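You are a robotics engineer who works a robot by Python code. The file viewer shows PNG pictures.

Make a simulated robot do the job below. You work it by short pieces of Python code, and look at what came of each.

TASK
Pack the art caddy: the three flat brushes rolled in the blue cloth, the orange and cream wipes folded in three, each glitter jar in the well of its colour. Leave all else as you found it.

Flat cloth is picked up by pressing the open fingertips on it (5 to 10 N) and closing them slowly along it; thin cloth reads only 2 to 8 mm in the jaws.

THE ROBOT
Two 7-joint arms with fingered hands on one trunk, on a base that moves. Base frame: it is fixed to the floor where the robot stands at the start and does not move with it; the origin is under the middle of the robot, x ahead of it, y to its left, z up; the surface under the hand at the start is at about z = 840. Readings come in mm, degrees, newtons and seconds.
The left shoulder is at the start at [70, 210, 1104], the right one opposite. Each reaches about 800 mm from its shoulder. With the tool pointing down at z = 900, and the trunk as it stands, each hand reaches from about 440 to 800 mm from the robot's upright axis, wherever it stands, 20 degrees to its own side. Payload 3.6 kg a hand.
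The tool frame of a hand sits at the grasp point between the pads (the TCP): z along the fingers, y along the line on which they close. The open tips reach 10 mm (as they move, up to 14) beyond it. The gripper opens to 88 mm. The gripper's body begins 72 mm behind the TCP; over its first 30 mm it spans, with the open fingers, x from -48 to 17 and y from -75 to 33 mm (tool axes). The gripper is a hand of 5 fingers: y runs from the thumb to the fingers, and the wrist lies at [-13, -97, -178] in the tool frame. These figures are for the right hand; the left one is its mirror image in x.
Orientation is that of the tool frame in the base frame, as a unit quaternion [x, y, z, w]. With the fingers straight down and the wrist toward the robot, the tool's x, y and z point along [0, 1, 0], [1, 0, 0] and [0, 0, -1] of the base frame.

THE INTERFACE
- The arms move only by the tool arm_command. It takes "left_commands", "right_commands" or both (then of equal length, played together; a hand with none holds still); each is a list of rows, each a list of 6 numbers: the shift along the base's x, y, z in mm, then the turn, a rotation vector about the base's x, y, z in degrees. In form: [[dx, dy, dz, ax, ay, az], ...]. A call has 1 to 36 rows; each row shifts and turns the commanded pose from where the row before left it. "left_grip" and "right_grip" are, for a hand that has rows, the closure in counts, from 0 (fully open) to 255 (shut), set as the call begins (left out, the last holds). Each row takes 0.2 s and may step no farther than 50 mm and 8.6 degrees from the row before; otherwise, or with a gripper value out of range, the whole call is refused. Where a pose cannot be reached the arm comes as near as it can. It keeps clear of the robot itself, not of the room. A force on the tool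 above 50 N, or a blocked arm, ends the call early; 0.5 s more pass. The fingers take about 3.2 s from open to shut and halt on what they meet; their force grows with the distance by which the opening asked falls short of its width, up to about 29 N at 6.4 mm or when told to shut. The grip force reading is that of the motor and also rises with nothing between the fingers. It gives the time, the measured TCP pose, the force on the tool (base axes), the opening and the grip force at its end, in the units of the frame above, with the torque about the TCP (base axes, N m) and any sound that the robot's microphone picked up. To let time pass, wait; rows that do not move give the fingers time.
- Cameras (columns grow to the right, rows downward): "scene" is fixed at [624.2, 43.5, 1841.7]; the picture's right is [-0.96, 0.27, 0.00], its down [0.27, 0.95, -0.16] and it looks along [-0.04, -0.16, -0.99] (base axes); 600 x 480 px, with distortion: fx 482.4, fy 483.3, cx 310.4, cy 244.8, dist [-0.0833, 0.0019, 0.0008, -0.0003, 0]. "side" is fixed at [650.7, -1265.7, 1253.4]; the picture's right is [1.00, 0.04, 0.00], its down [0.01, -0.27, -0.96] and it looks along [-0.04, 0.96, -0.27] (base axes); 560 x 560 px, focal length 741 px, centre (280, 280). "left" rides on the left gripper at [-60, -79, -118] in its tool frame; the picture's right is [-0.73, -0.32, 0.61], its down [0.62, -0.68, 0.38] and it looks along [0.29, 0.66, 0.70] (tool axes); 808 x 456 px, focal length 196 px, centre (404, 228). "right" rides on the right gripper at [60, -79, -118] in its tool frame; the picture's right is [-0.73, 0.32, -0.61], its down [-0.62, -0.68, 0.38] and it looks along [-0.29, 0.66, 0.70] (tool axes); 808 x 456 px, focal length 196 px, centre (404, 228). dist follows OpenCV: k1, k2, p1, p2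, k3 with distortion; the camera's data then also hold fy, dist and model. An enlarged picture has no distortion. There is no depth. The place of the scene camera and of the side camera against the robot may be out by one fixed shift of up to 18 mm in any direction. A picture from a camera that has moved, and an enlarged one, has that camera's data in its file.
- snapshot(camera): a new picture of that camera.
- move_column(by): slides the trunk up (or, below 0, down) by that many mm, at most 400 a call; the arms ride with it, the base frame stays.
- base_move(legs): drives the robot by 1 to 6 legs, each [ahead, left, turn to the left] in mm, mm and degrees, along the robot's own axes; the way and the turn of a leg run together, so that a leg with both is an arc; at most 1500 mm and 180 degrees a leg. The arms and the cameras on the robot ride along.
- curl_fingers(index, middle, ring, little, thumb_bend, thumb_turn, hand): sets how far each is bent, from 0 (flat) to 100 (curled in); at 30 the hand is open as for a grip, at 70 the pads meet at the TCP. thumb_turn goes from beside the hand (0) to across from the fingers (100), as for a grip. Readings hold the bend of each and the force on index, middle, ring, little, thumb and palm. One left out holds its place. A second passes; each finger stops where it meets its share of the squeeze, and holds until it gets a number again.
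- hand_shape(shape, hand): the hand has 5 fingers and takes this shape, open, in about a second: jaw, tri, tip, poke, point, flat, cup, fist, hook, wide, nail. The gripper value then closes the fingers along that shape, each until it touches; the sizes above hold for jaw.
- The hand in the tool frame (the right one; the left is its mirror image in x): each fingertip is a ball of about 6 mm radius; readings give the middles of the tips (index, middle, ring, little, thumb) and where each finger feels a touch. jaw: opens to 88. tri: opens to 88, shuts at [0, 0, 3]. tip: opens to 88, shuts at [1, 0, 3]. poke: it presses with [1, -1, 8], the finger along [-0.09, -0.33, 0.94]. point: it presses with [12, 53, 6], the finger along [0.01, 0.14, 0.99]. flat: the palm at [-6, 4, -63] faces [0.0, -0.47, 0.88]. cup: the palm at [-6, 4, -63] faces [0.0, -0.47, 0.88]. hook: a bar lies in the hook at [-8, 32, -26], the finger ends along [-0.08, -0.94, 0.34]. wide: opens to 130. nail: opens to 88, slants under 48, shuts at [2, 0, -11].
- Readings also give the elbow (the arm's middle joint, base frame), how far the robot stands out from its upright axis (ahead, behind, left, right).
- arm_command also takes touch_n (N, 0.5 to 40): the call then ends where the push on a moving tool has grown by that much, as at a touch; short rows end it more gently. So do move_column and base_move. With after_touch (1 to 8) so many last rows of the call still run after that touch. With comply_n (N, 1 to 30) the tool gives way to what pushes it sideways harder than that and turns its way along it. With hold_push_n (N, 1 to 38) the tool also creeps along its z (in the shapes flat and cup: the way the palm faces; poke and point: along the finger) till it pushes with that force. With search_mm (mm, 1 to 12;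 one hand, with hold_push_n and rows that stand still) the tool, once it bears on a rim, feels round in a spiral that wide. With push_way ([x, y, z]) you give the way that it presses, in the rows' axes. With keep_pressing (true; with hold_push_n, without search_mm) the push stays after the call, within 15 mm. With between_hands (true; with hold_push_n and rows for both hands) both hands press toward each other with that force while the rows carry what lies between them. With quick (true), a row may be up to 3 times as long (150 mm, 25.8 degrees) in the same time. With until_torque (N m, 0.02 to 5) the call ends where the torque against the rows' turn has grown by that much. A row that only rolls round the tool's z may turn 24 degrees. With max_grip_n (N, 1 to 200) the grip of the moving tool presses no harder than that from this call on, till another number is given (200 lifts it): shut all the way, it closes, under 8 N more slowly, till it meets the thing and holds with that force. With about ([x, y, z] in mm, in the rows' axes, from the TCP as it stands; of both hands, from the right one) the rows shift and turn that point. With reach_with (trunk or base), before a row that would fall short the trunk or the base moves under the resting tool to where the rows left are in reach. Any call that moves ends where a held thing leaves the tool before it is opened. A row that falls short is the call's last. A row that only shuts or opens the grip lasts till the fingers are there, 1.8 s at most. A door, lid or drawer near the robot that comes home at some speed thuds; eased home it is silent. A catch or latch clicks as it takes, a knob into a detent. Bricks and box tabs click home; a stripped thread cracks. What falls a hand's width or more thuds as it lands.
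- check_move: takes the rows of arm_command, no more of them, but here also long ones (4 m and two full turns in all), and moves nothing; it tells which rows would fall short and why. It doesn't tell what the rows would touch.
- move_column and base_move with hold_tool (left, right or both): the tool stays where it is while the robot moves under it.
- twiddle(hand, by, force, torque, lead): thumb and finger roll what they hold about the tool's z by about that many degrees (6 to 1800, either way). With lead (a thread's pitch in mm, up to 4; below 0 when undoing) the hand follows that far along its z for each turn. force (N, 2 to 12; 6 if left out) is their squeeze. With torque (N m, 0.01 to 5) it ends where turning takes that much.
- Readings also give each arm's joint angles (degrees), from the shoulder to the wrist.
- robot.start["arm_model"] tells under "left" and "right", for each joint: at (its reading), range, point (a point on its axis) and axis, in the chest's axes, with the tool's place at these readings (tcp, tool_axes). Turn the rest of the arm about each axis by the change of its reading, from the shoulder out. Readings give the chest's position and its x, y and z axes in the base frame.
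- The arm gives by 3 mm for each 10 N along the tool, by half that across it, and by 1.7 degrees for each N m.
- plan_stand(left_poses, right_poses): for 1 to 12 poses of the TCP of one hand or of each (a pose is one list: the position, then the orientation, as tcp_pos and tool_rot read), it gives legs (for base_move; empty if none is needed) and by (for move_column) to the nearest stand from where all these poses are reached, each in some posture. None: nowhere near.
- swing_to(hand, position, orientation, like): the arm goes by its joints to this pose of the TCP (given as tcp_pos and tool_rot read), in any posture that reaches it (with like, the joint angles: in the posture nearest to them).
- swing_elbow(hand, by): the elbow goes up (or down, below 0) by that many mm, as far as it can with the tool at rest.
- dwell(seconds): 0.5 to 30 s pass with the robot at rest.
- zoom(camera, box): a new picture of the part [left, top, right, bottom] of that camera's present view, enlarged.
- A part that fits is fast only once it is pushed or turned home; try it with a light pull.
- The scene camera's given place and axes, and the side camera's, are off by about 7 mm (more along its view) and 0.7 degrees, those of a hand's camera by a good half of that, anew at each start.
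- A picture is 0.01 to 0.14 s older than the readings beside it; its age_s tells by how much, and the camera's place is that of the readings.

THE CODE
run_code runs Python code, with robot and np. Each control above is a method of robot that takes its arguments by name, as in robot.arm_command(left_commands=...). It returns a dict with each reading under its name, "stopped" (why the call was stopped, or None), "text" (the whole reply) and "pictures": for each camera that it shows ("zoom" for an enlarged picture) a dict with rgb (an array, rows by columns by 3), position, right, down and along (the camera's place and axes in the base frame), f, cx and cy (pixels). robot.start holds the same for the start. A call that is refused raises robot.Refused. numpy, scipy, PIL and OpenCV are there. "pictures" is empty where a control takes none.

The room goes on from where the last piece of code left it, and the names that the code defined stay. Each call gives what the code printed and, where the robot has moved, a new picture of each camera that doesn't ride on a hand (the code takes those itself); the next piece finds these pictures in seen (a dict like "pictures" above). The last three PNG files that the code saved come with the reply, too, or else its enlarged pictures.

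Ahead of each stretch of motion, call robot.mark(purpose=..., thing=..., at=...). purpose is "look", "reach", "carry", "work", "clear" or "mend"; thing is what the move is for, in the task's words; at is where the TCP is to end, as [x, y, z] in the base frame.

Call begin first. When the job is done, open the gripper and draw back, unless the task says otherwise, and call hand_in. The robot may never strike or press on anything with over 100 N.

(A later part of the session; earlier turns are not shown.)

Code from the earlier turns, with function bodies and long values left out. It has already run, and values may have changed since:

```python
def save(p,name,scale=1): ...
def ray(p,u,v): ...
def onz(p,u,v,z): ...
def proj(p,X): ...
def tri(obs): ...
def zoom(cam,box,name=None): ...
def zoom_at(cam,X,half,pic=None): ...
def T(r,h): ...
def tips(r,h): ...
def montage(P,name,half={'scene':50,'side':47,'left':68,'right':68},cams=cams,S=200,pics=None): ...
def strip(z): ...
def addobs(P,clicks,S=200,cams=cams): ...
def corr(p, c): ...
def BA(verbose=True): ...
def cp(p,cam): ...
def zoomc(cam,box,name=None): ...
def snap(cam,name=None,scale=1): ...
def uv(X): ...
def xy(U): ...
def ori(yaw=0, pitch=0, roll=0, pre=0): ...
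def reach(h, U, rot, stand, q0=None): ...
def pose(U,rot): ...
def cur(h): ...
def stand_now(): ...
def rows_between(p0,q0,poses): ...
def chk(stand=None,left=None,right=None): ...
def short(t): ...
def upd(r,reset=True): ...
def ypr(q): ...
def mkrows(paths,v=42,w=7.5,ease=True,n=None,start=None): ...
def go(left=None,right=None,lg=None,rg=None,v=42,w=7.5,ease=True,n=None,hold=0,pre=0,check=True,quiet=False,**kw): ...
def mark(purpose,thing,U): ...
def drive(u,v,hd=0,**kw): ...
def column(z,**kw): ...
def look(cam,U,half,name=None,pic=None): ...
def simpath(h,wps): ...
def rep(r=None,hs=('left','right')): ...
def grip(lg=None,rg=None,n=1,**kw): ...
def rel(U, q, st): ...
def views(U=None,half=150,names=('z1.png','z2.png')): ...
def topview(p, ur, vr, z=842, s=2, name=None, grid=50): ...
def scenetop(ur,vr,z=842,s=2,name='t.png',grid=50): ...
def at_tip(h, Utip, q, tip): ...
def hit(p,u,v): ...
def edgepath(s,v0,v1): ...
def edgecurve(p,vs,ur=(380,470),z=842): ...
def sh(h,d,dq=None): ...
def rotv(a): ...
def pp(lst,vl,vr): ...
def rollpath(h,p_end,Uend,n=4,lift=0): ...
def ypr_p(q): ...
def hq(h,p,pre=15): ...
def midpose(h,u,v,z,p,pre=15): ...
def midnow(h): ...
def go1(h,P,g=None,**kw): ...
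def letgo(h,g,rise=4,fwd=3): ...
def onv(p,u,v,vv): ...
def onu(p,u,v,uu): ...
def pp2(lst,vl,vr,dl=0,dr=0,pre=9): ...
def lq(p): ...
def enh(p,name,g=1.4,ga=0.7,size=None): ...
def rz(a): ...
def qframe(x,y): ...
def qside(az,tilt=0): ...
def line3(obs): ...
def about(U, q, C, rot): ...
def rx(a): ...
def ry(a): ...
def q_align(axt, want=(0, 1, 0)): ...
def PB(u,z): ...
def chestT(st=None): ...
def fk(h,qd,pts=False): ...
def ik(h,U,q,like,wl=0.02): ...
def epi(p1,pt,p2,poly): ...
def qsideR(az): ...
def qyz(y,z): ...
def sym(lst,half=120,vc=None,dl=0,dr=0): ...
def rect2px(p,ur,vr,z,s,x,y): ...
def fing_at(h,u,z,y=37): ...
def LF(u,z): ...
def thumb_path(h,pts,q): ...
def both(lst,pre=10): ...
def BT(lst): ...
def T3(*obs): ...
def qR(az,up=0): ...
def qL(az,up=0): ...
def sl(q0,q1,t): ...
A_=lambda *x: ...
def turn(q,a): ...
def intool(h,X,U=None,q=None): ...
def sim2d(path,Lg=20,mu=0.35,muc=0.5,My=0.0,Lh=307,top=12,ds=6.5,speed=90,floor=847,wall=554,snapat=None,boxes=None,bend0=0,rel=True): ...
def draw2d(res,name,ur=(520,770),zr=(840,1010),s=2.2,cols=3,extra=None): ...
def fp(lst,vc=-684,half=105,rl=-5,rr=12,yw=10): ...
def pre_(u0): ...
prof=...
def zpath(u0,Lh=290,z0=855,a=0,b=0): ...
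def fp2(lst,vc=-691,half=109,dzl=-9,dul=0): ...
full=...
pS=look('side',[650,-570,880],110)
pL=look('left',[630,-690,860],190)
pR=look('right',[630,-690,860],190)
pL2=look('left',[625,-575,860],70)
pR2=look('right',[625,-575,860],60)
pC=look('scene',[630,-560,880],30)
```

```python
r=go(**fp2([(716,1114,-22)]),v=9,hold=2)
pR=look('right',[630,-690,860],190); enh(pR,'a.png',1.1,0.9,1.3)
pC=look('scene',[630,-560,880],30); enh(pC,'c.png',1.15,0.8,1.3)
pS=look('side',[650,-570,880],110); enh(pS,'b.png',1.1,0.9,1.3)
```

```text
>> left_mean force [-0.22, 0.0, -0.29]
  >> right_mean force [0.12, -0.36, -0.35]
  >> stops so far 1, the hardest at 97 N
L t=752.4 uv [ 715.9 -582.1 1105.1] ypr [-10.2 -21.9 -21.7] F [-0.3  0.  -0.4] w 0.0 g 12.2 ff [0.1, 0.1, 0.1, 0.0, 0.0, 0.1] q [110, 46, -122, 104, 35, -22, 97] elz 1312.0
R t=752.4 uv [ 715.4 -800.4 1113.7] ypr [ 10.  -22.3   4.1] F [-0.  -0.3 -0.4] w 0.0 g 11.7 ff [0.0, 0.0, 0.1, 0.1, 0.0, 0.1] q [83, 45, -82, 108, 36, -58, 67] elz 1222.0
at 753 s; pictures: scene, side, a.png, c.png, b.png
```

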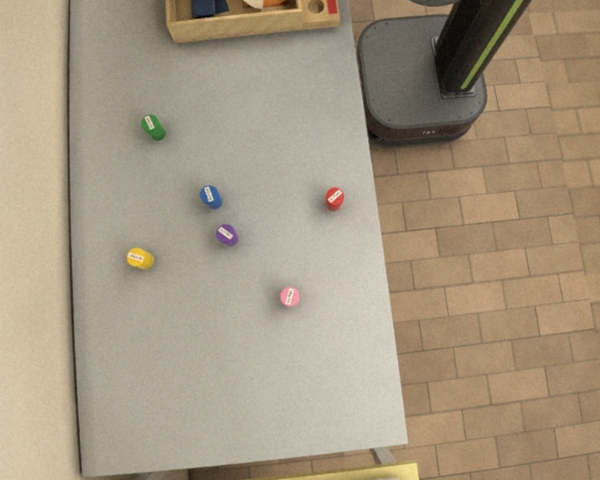

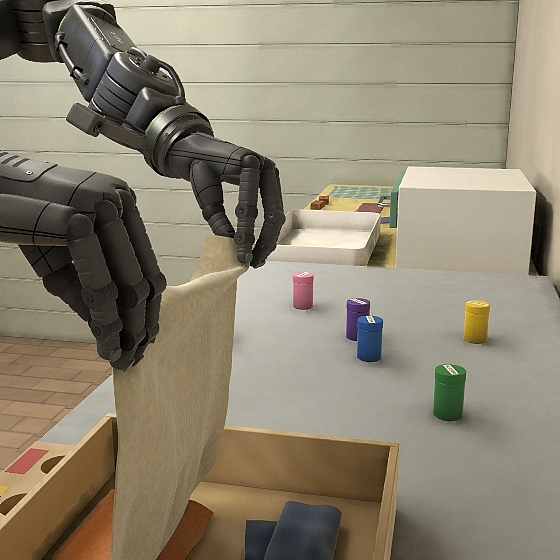

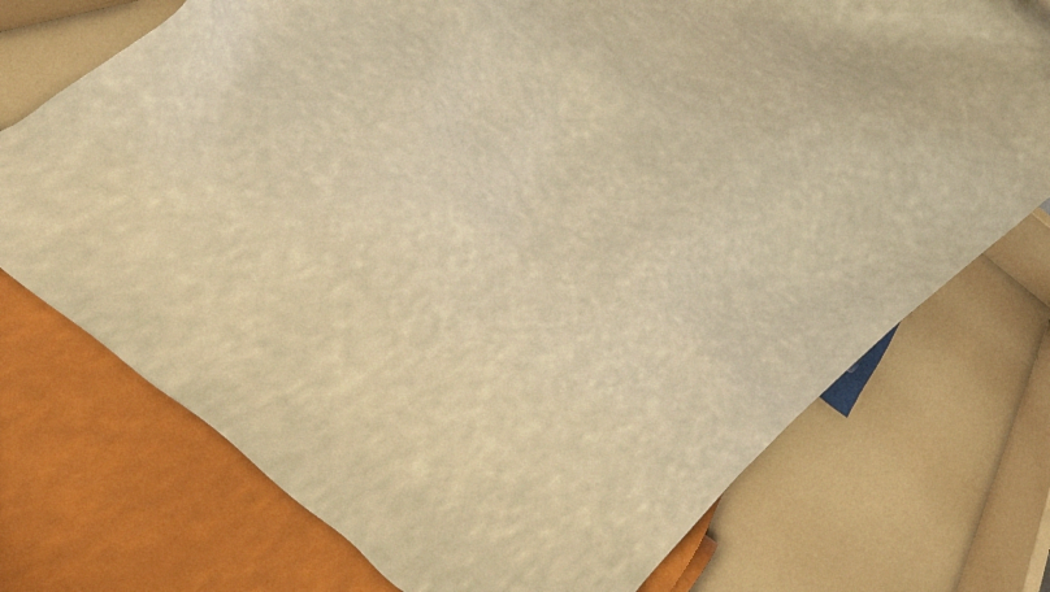

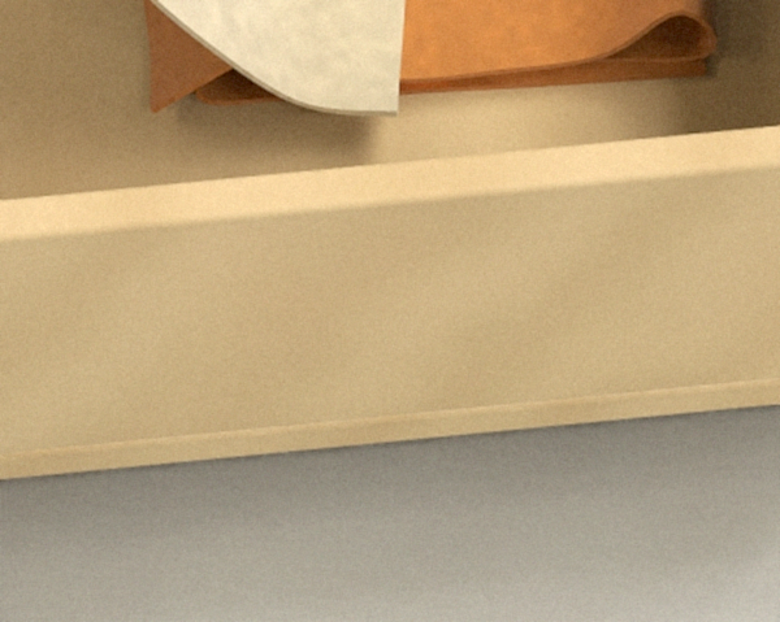

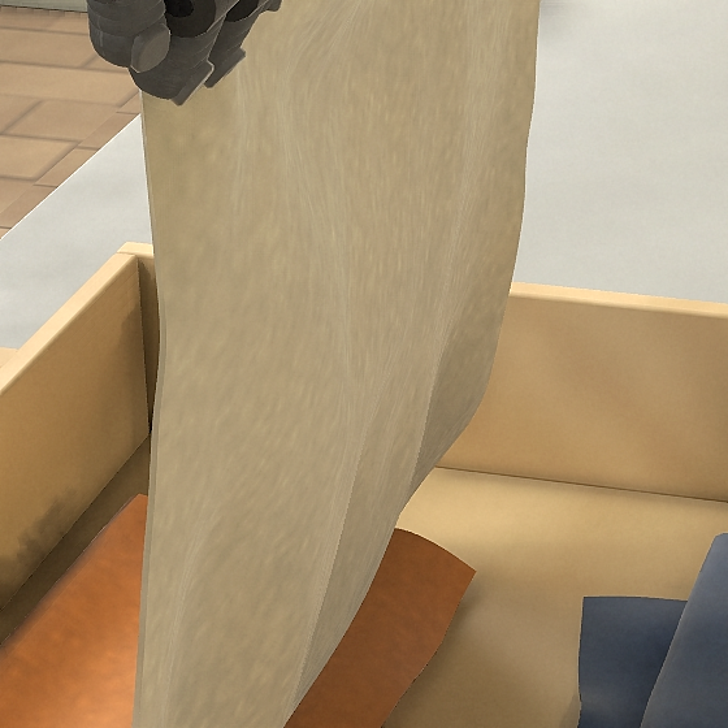

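```python
pL=snap('left'); pR=snap('right'); enh(pL,'b.png',1.1,0.9,1.4); enh(pR,'c.png',1.1,0.9,1.4)
print([uv(onz(pC,398/1.3,112/1.3,z)) for z in (856,862)])
def zp(u0,rest): return [(u0-4,1158,-27),(u0,1143,-27),(u0+34,1137,-26),(u0+80,1114,-22)]+rest
res=[]
for nm,rest in (('A',[(728,1058,-16),(676,1018,-13),(610,958,-10),(634,932,-8),(662,910,-5),(702,884,4)]),
                ('B',[(724,1062,-16),(672,1022,-13),(608,962,-10),(632,935,-8),(660,912,-5),(700,884,4)])):
  for Lg in (15,18,22):
    o=sim2p(zp(627,rest),Lg=Lg,My=0.15,speed=85,mu=0.6,Lh=290,top=30,prof=prof)
    X=o[-1]; n=len(X); i2=np.argmin(X[n//6:n//2,0])+n//6; i1=np.argmax(X[n//2:5*n//6+3,0])+n//2
    res.append((f'{nm} Lg {Lg} z {X[:,1].min():.0f}-{X[:,1].max():.0f} thirds {i2*6.44:.0f} {(i1-i2)*6.44:.0f} {(n-1-i1)*6.44:.0f}',[np.c_[prof]]+o[3:]))
draw2d(res,'a.png',ur=(540,790))
```

```text
[array([ 632.7, -554.6,  856. ]), array([ 632.5, -550.2,  862. ])]
at 753 s; pictures: b.png, c.png, a.png
```

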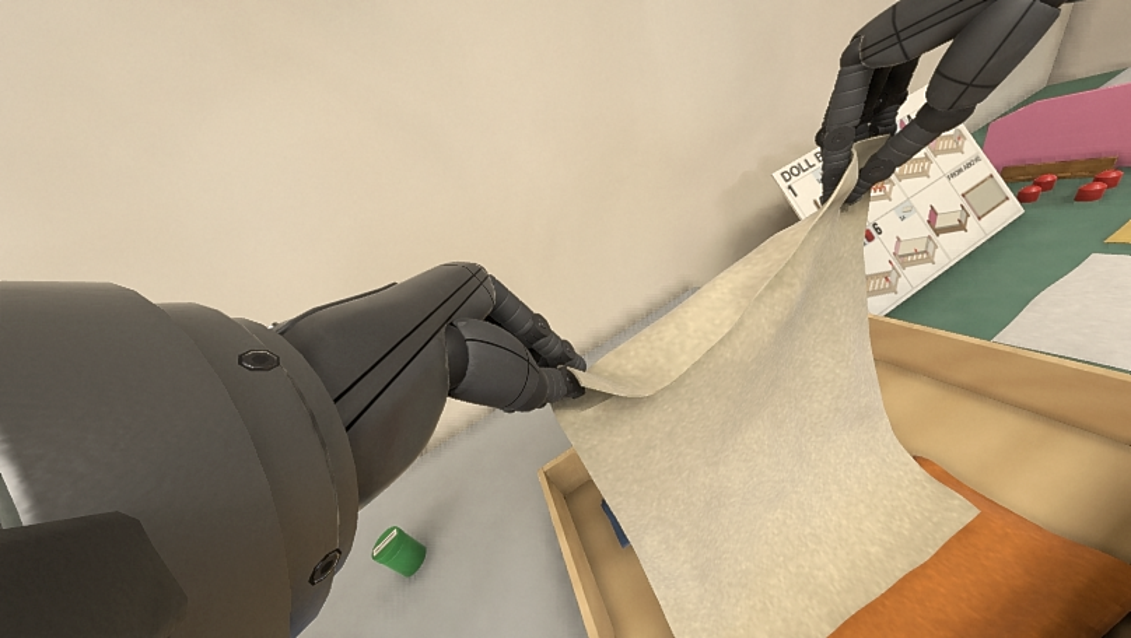

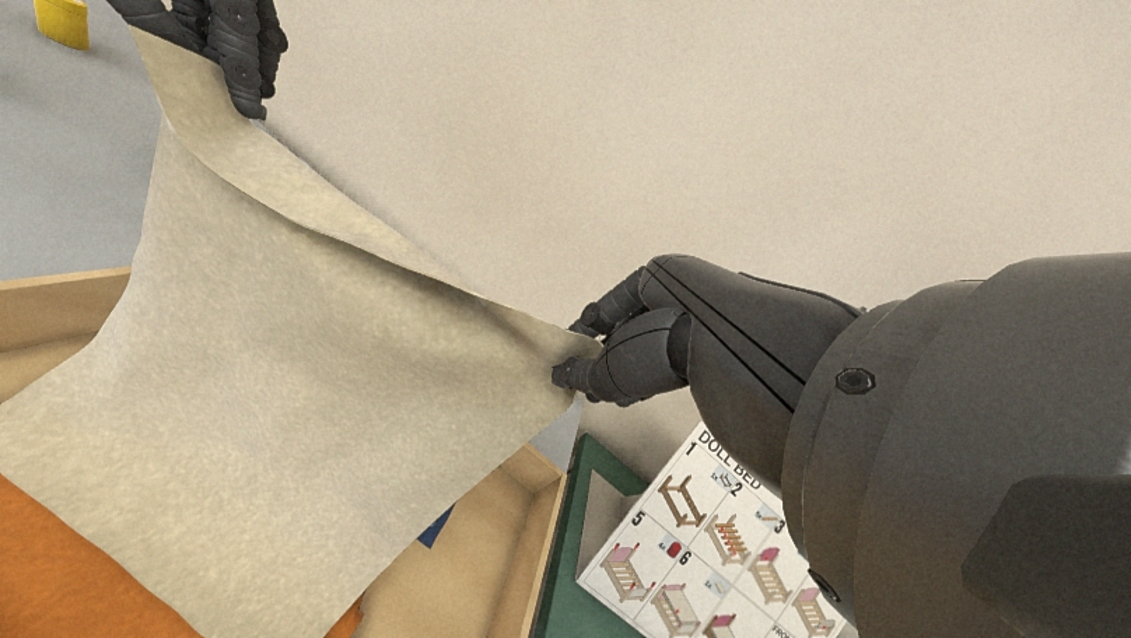

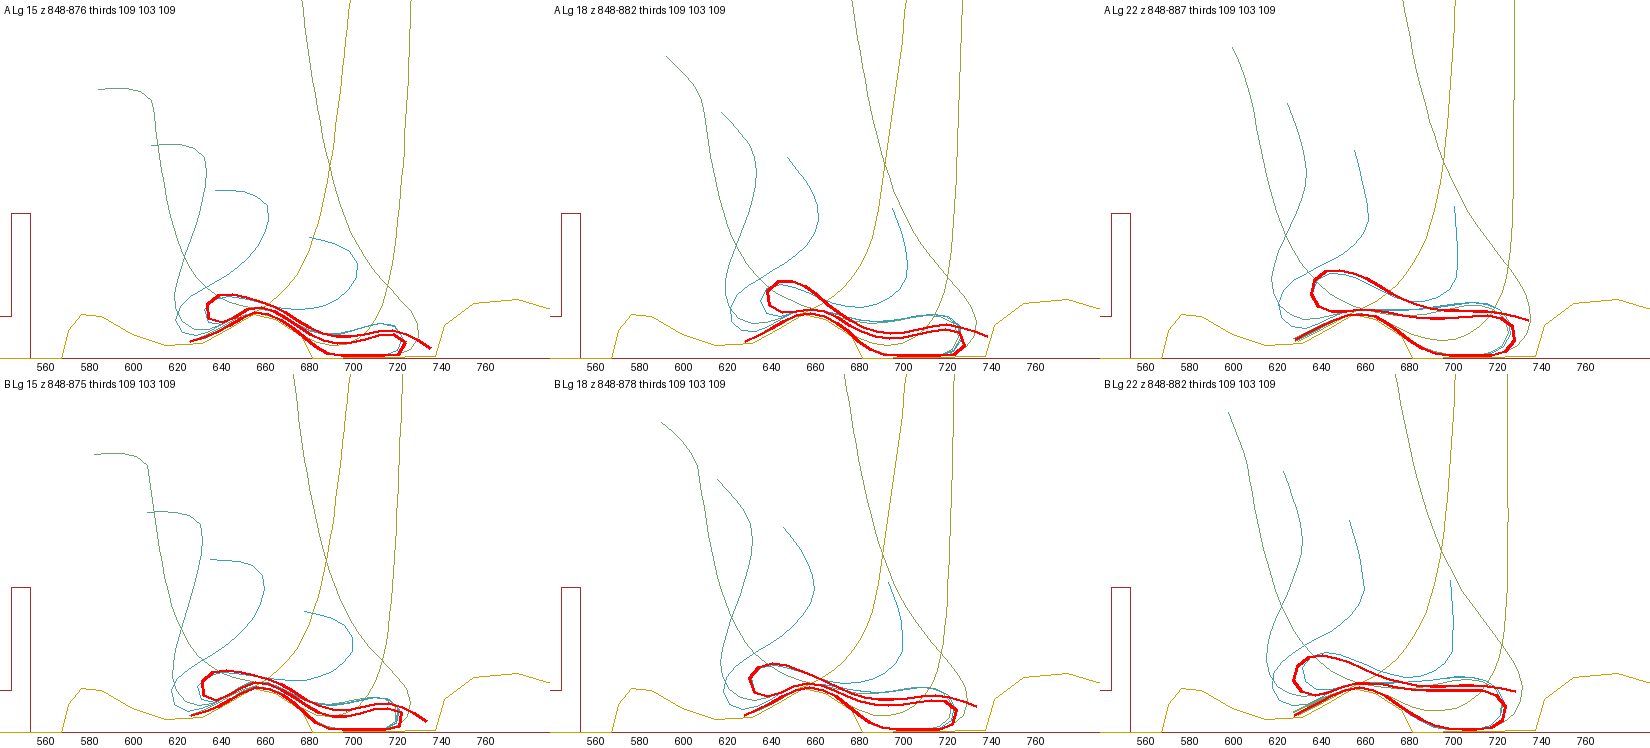

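```python
print([uv(onz(pL,x/1.4,y/1.4,z)) for x,y,z in ((979,512,864),(900,580,857),(830,636,856))],[uv(onz(pR,x/1.4,y/1.4,856)) for x,y in ((0,476),(100,550),(204,636))])
mark('work','cream wipe',[608,-582,950])
r=go(**fp2([(727,1059,-16),(675,1019,-13),(608,959,-10)]),v=14,hold=2)
pS=look('side',[670,-570,880],110); enh(pS,'a.png',1.1,0.9,1.3)
pC=look('scene',[670,-560,880],40); enh(pC,'b.png',1.15,0.8,1.3)
pL=snap('left'); enh(pL,'c.png',1.1,0.9,1.3)
```

```text
[array([ 618.3, -799.7,  864. ]), array([ 621.2, -717.8,  857. ]), array([ 624.4, -650.4,  856. ])] [array([ 626.9, -595.2,  856. ]), array([ 625.1, -665.5,  856. ]), array([ 620.8, -746.5,  856. ])]
  >> left_mean force [0.3, -0.3, 0.01]
  >> right_mean force [0.37, -0.28, -0.09]
  >> stops so far 1, the hardest at 97 N
L t=756.6 uv [ 608.  -582.6  950.5] ypr [-10. -10. -22.] F [ 0.6 -0.3 -0.1] w 0.0 g 11.5 ff [0.0, 0.1, 0.1, 0.0, 0.0, 0.0] q [88, 52, -118, 116, 17, -32, 106] elz 1226.0
R t=756.6 uv [ 607.3 -800.4  958.8] ypr [  9.8 -10.1   4.1] F [0.3 0.2 0.1] w 0.0 g 12.3 ff [0.0, 0.0, 0.0, 0.0, 0.0, 0.0] q [67, 49, -89, 120, 24, -62, 78] elz 1160.0
at 757 s; pictures: scene, side, a.png, b.png, c.png
```

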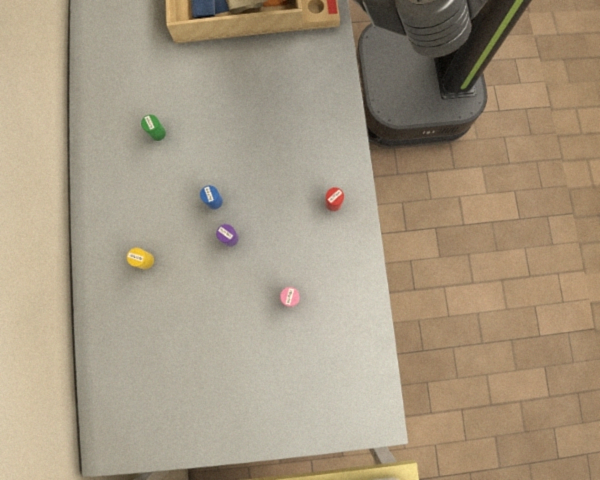

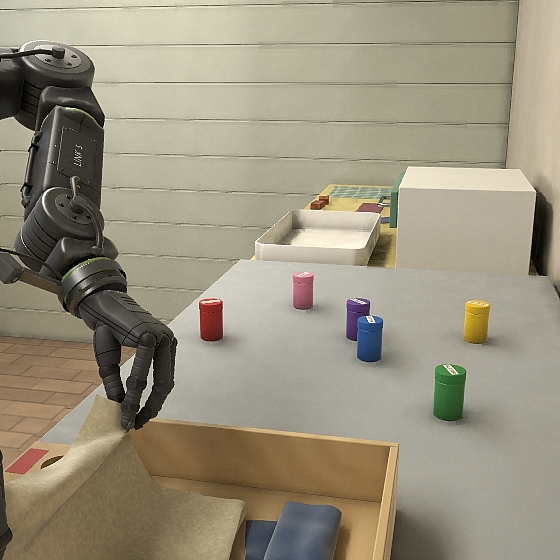

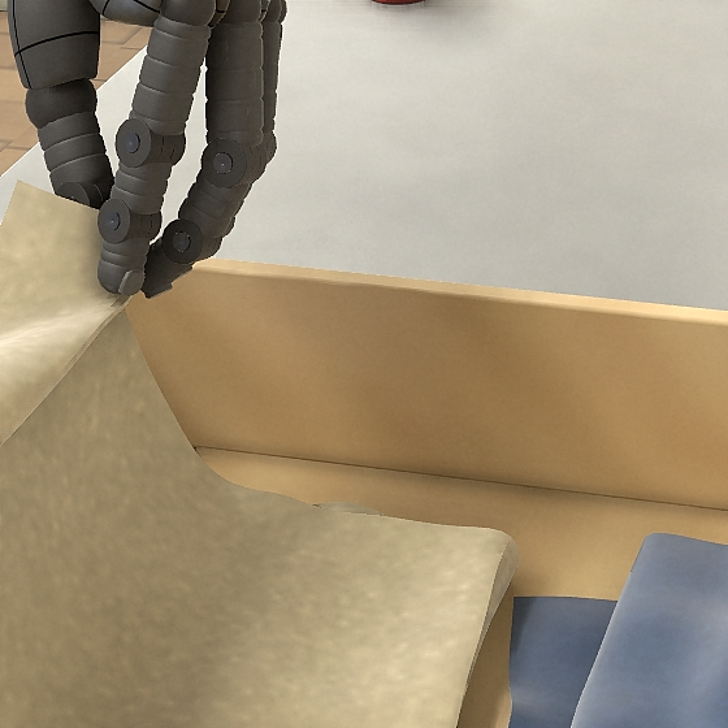

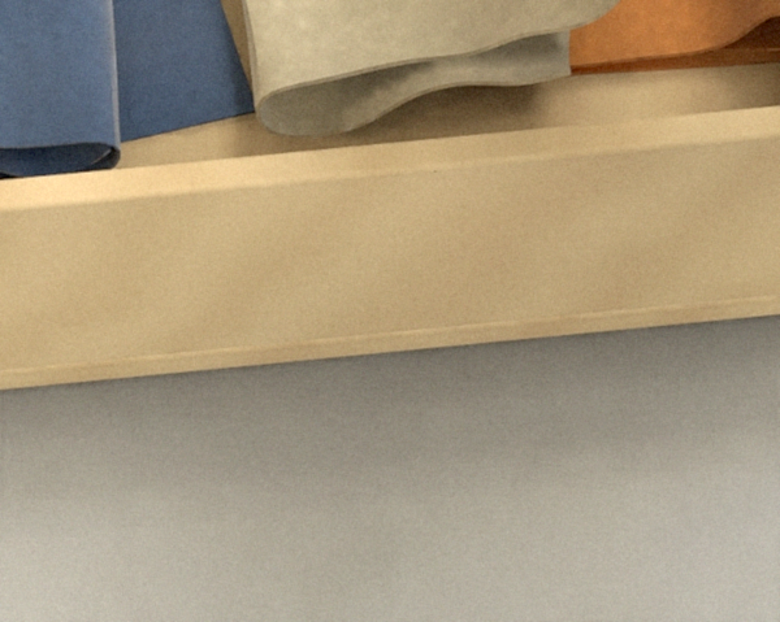

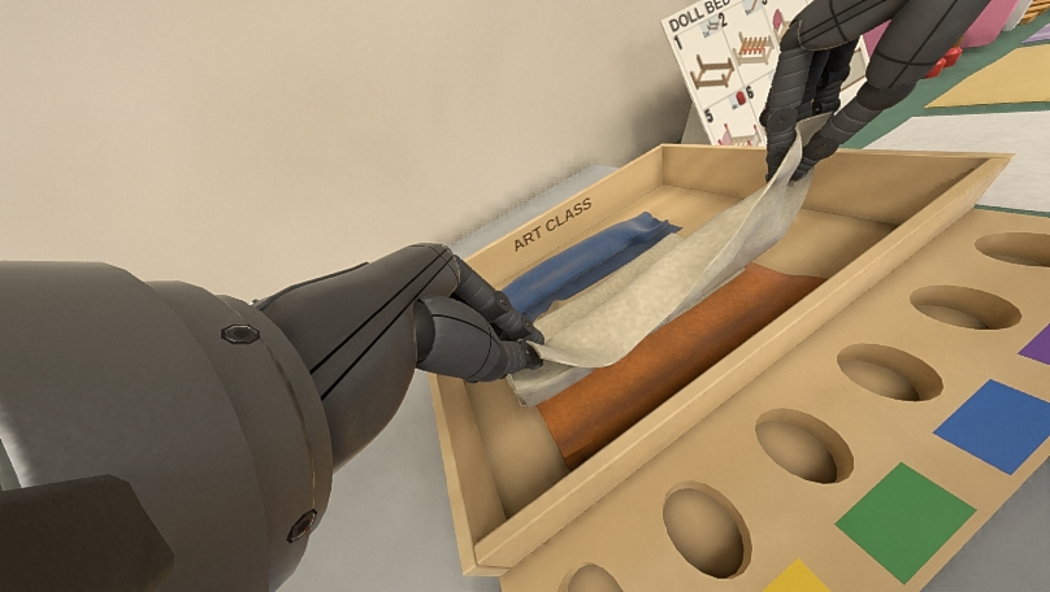

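```python
pts=[(570,76),(530,83),(470,85),(420,98),(380,119),(335,133),(290,133),(262,122),(255,106),(270,92),(320,80),(400,63),(480,48),(550,32),(600,20),(618,3)]
for v in (-552,-556):
    Pp=np.array([onv(pC,x/1.3,y/1.3,v) for x,y in pts]); print(v,Pp[:,[0,2]].round().tolist(),np.cumsum(np.linalg.norm(np.diff(Pp,axis=0),axis=1)).round())
print(T3((pS,516/1.3,548/1.3),(pC,255/1.3,106/1.3)),[uv(onz(pS,x/1.3,y/1.3,860)) for x,y in ((516,548),(490,630),(465,725))])
pR=snap('right'); enh(pR,'b.png',1.1,0.9,1.4)
pL2=look('left',[700,-740,860],80); enh(pL2,'c.png',1.1,0.9,1.3)
```

```text
-552 [[631.0, 864.0], [641.0, 863.0], [655.0, 864.0], [668.0, 861.0], [679.0, 855.0], [690.0, 851.0], [701.0, 853.0], [707.0, 858.0], [708.0, 864.0], [704.0, 869.0], [691.0, 871.0], [671.0, 875.0], [651.0, 877.0], [634.0, 881.0], [622.0, 883.0], [617.0, 889.0]] [ 10.  25.  38.  50.  62.  73.  81.  88.  94. 107. 127. 147. 165. 177. 184.]
-556 [[631.0, 859.0], [641.0, 857.0], [656.0, 859.0], [668.0, 856.0], [679.0, 849.0], [691.0, 846.0], [702.0, 847.0], [708.0, 852.0], [709.0, 858.0], [704.0, 863.0], [691.0, 866.0], [671.0, 869.0], [652.0, 872.0], [634.0, 875.0], [622.0, 878.0], [617.0, 883.0]] [ 10.  25.  38.  50.  63.  74.  82.  88.  94. 107. 128. 148. 165. 178. 185.]
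(array([ 707.9, -553.5,  862. ]), array([0.3, 0.3])) [array([ 706.8, -550.6,  860. ]), array([ 710.1, -589.2,  860. ]), array([ 714.7, -628.6,  860. ])]
at 757 s; pictures: b.png, c.png
```

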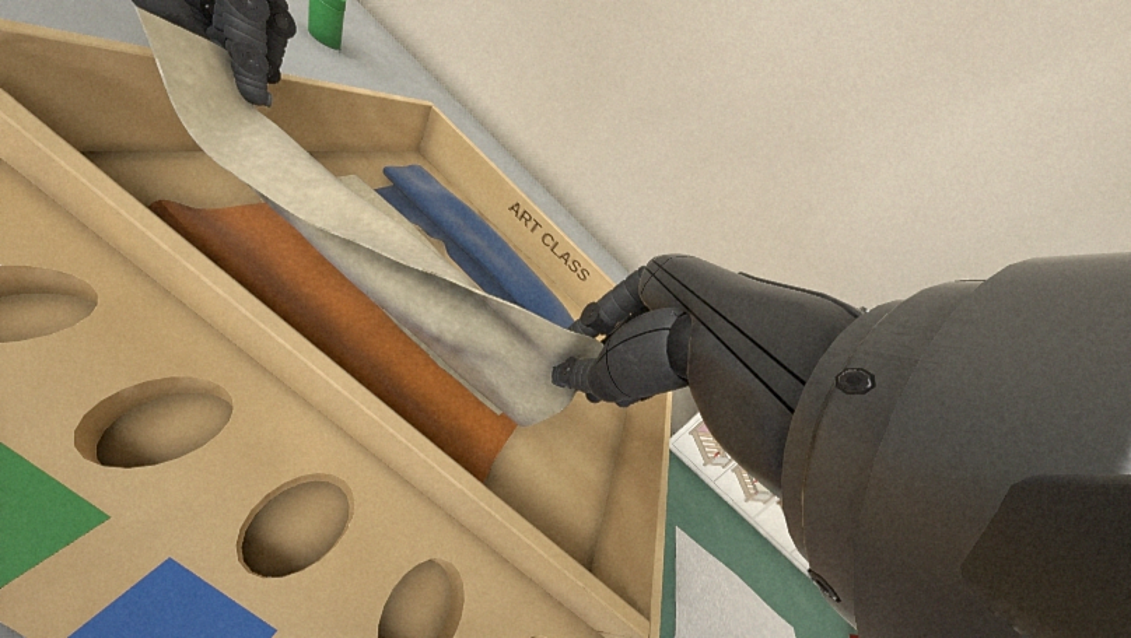

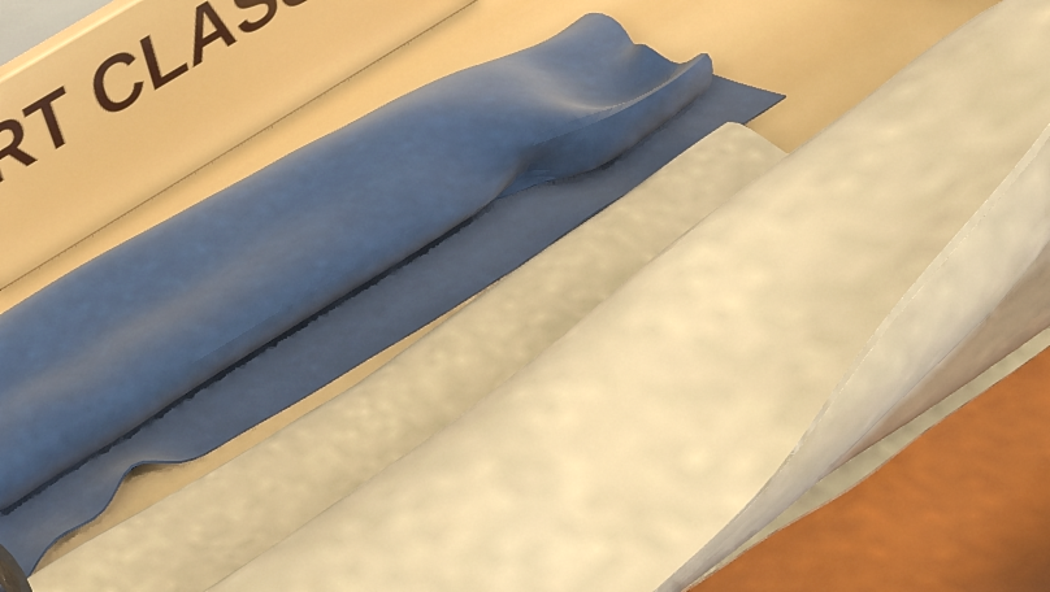

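```python
pR2=look('right',[630,-600,890],90); enh(pR2,'a.png',1.2,0.8,1.3)
pL2=look('left',[620,-590,885],70); enh(pL2,'b.png',1.2,0.8,1.3)
pS=look('side',[630,-590,900],120); enh(pS,'c.png',1.2,0.8,1.5)
```

```text
at 757 s; pictures: a.png, b.png, c.png
```

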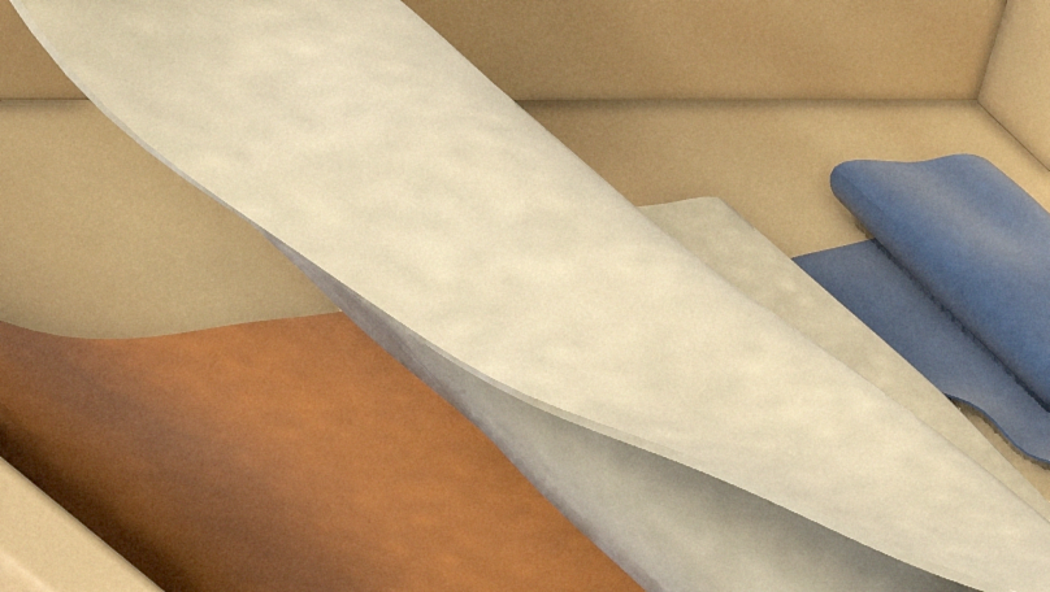

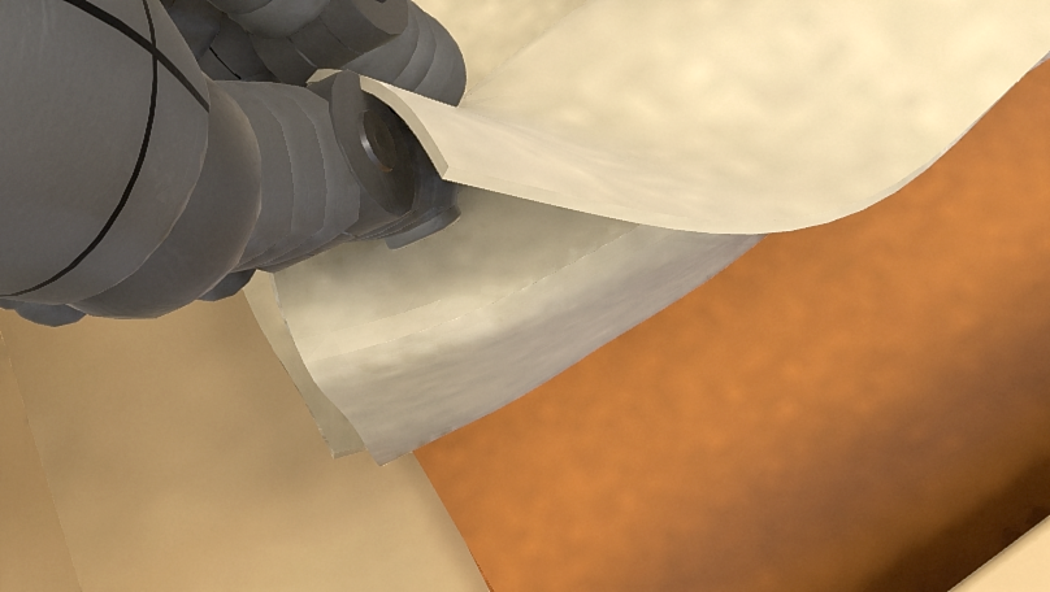

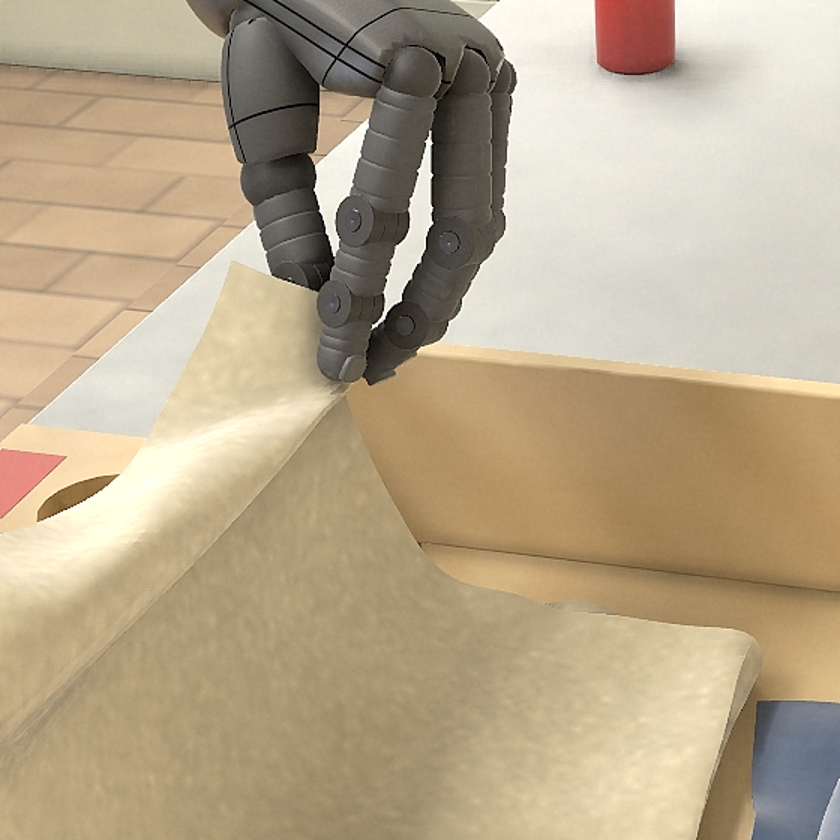

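```python
pL2=look('left',[700,-740,860],80)
for z in (862,868): print(z,[uv(onz(pL2,x/1.3,y/1.3,z)).round() for x,y in ((735,122),(500,282),(250,440),(40,570))])
print([uv(onz(pR2,x/1.3,y/1.3,866)).round() for x,y in ((718,197),(850,310),(950,400),(1040,505))])
pL3=look('left',[630,-790,880],70); enh(pL3,'a.png',1.2,0.8,1.3)
pR3=look('right',[630,-800,880],80); enh(pR3,'b.png',1.2,0.8,1.3)
```

```text
862 [array([ 710., -815.,  862.]), array([ 707., -739.,  862.]), array([ 708., -667.,  862.]), array([ 709., -610.,  862.])]
868 [array([ 704., -808.,  868.]), array([ 701., -734.,  868.]), array([ 702., -664.,  868.]), array([ 703., -609.,  868.])]
[array([ 703., -556.,  866.]), array([ 705., -591.,  866.]), array([ 706., -621.,  866.]), array([ 701., -653.,  866.])]
at 757 s; pictures: a.png, b.png
```

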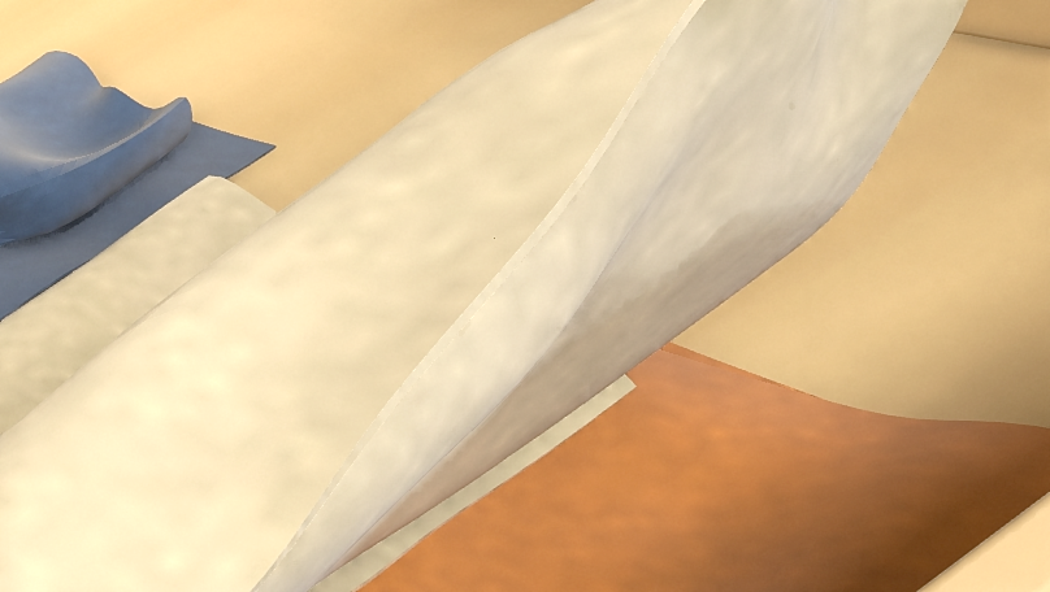

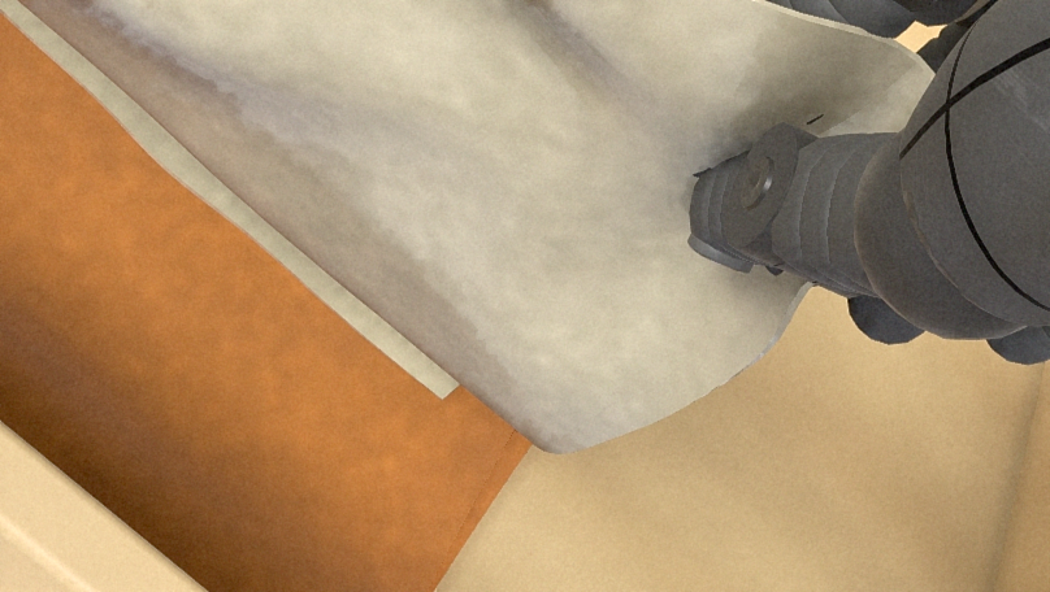

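```python
polyL=np.array([(968,0),(925,85),(885,150),(860,190),(835,215)])/1.3
for pt in [(810,287),(775,340),(720,388),(650,425),(590,447),(550,452)]: print(pt,epi(pR3,np.array(pt)/1.3,pL3,polyL)[:2])
print('BR',T3((pL3,636/1.3,386/1.3),(pR3,443/1.3,399/1.3)))
print('left belly',T3((pL,525/1.3,405/1.3),(pC,618/1.3,3/1.3)))
```

```text
(810, 287) (11.598430941411507, array([ 607.1, -816.3,  935.3]))
(775, 340) (7.632556244970151, array([ 606.5, -819.9,  929.4]))
(720, 388) (2.8672137785444964, array([ 603.4, -819.3,  925.9]))
(650, 425) (0.02553679980198378, array([ 600.9, -816.7,  918. ]))
(590, 447) (0.015264695711676596, array([ 602.8, -815.9,  902.1]))
(550, 452) (0.20156029188566826, array([ 604.9, -814.2,  891.5]))
BR (array([ 618.1, -802. ,  860.1]), array([0.2, 0.2]))
left belly (array([ 617.9, -558.2,  881.7]), array([1.3, 1.3]))
at 757 s; pictures: none, as the robot has not moved
```

```python
def two(L,Rr,rl=-22,vc=-691,half=108):
    return dict(left=[(A_(u,vc+half,z),ori(-10,p,rl)) for u,z,p in L],right=[(A_(u,vc-half,z),ori(10,p,4)) for u,z,p in Rr])
mark('work','cream wipe',[622,-583,930])
r=go(**two([(680,1008,-13),(742,1036,-16)],[(675,1019,-13),(730,1056,-16)]),v=16)
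r=go(**two([(744,1028,-16),(692,987,-13),(624,930,-8)],[(731,1051,-16),(680,1010,-13),(611,951,-8)]),v=14,hold=2)
pS=look('side',[670,-570,880],110); enh(pS,'a.png',1.1,0.9,1.3)
pC=look('scene',[670,-560,880],40); enh(pC,'b.png',1.15,0.8,1.3)
pL=snap('left'); enh(pL,'c.png',1.1,0.9,1.3)
```

```text
>> stops so far 1, the hardest at 97 N
L t=759.6 uv [ 741.9 -583.4 1036. ] ypr [-10.2 -16.2 -21.7] F [-0.1 -0.  -0.6] w 0.0 g 11.7 ff [0.1, 0.0, 0.1, 0.0, 0.1, 0.0] q [104, 38, -126, 92, 38, -16, 96] elz 1291.0
R t=759.6 uv [ 730.  -799.4 1055.8] ypr [ 10.  -15.9   3.8] F [-0.2 -0.3 -0.4] w 0.0 g 12.6 ff [0.1, 0.1, 0.1, 0.0, 0.0, 0.0] q [80, 41, -84, 100, 39, -55, 63] elz 1203.0
  >> left_mean force [0.58, -0.47, 0.26]
  >> right_mean force [0.27, -0.29, -0.09]
  >> stops so far 1, the hardest at 97 N
L t=763.2 uv [ 623.3 -583.4  929.9] ypr [ -9.9  -7.9 -22.1] F [ 0.6 -0.6  0.4] w 0.0 g 12.2 ff [0.0, 0.1, 0.0, 0.0, 0.0, 0.0] q [86, 49, -118, 110, 20, -29, 104] elz 1218.0
R t=763.2 uv [ 610.4 -799.4  951. ] ypr [ 9.9 -8.1  4.1] F [ 0.7 -0.4  0. ] w 0.0 g 12.1 ff [0.0, 0.0, 0.0, 0.0, 0.0, 0.0] q [68, 48, -90, 118, 26, -62, 76] elz 1160.0
at 763 s; pictures: scene, side, a.png, b.png, c.png
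```

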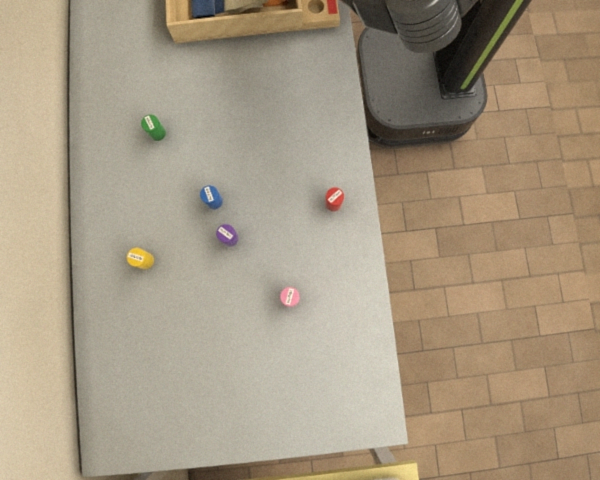

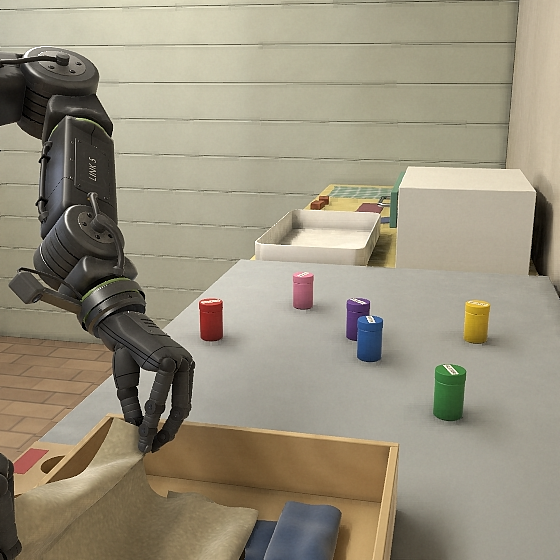

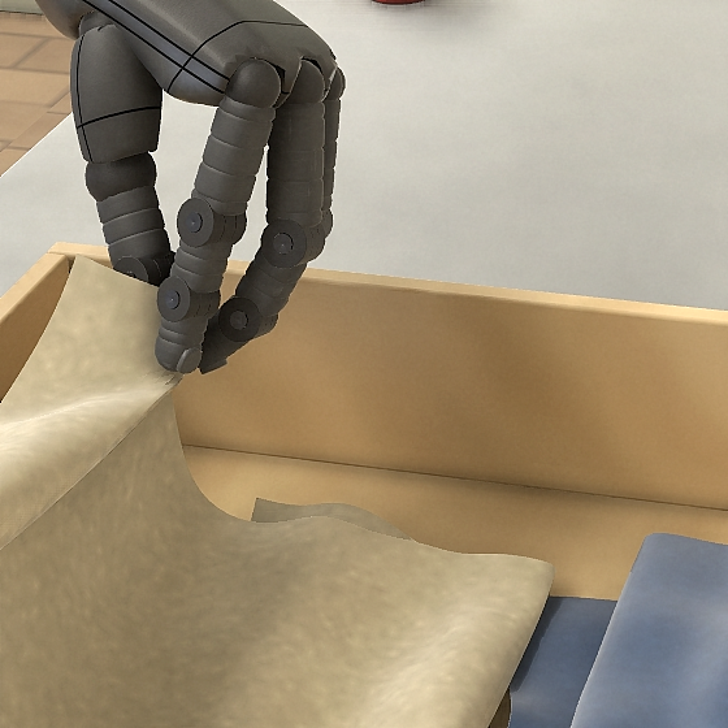

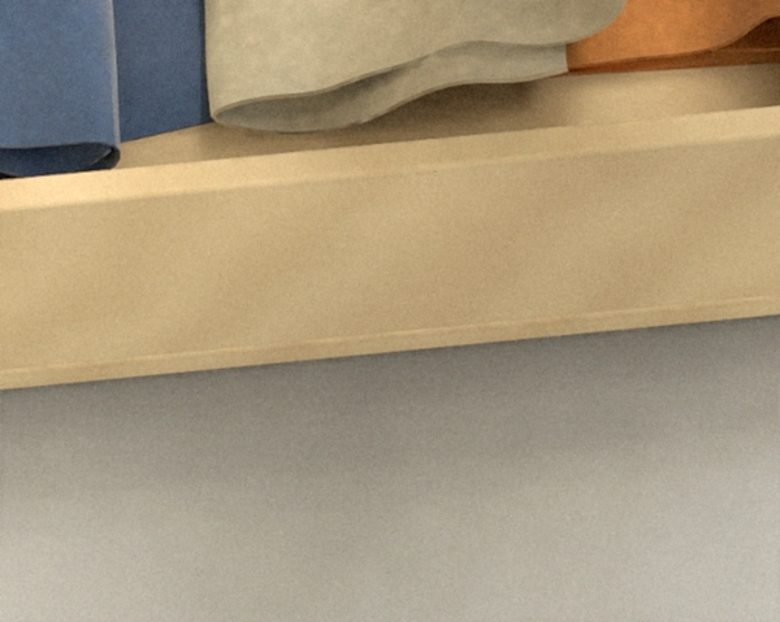

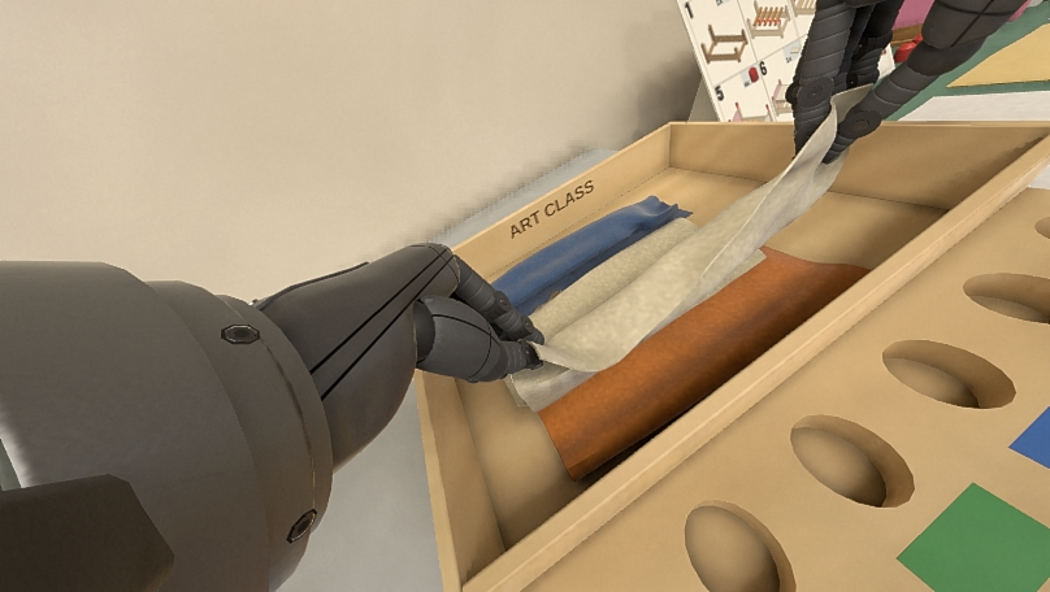

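```python
mark('work','cream wipe',[674,-583,886])
r=go(**two([(636,916,-6),(654,901,-2),(674,887,4)],[(632,926,-6),(657,905,-2),(684,888,4)],rl=-20),v=10,hold=2,touch_n=8)
pS=look('side',[670,-570,880],110); enh(pS,'a.png',1.1,0.9,1.3)
pC=look('scene',[670,-560,880],40); enh(pC,'b.png',1.15,0.8,1.3)
pR=snap('right'); enh(pR,'c.png',1.1,0.9,1.3)
```

```text
>> left_mean force [-0.27, -0.43, -0.01]
  >> right_mean force [0.03, 0.06, 0.08]
  >> stops so far 1, the hardest at 97 N
L t=767.9 uv [ 673.9 -583.6  887.3] ypr [-10.1   4.1 -20.1] F [-0.1 -0.3  0.1] w 0.0 g 12.2 ff [0.0, 0.0, 0.1, 0.1, 0.0, 0.1] q [95, 30, -135, 87, 58, -14, 85] elz 1250.0
R t=767.9 uv [ 683.2 -799.5  888.2] ypr [10.   3.7  4.1] F [-0.2 -0.3  0.1] w 0.0 g 11.9 ff [0.1, 0.0, 0.1, 0.0, 0.0, 0.1] q [70, 35, -92, 88, 47, -52, 59] elz 1153.0
at 768 s; pictures: scene, side, a.png, b.png, c.png
```

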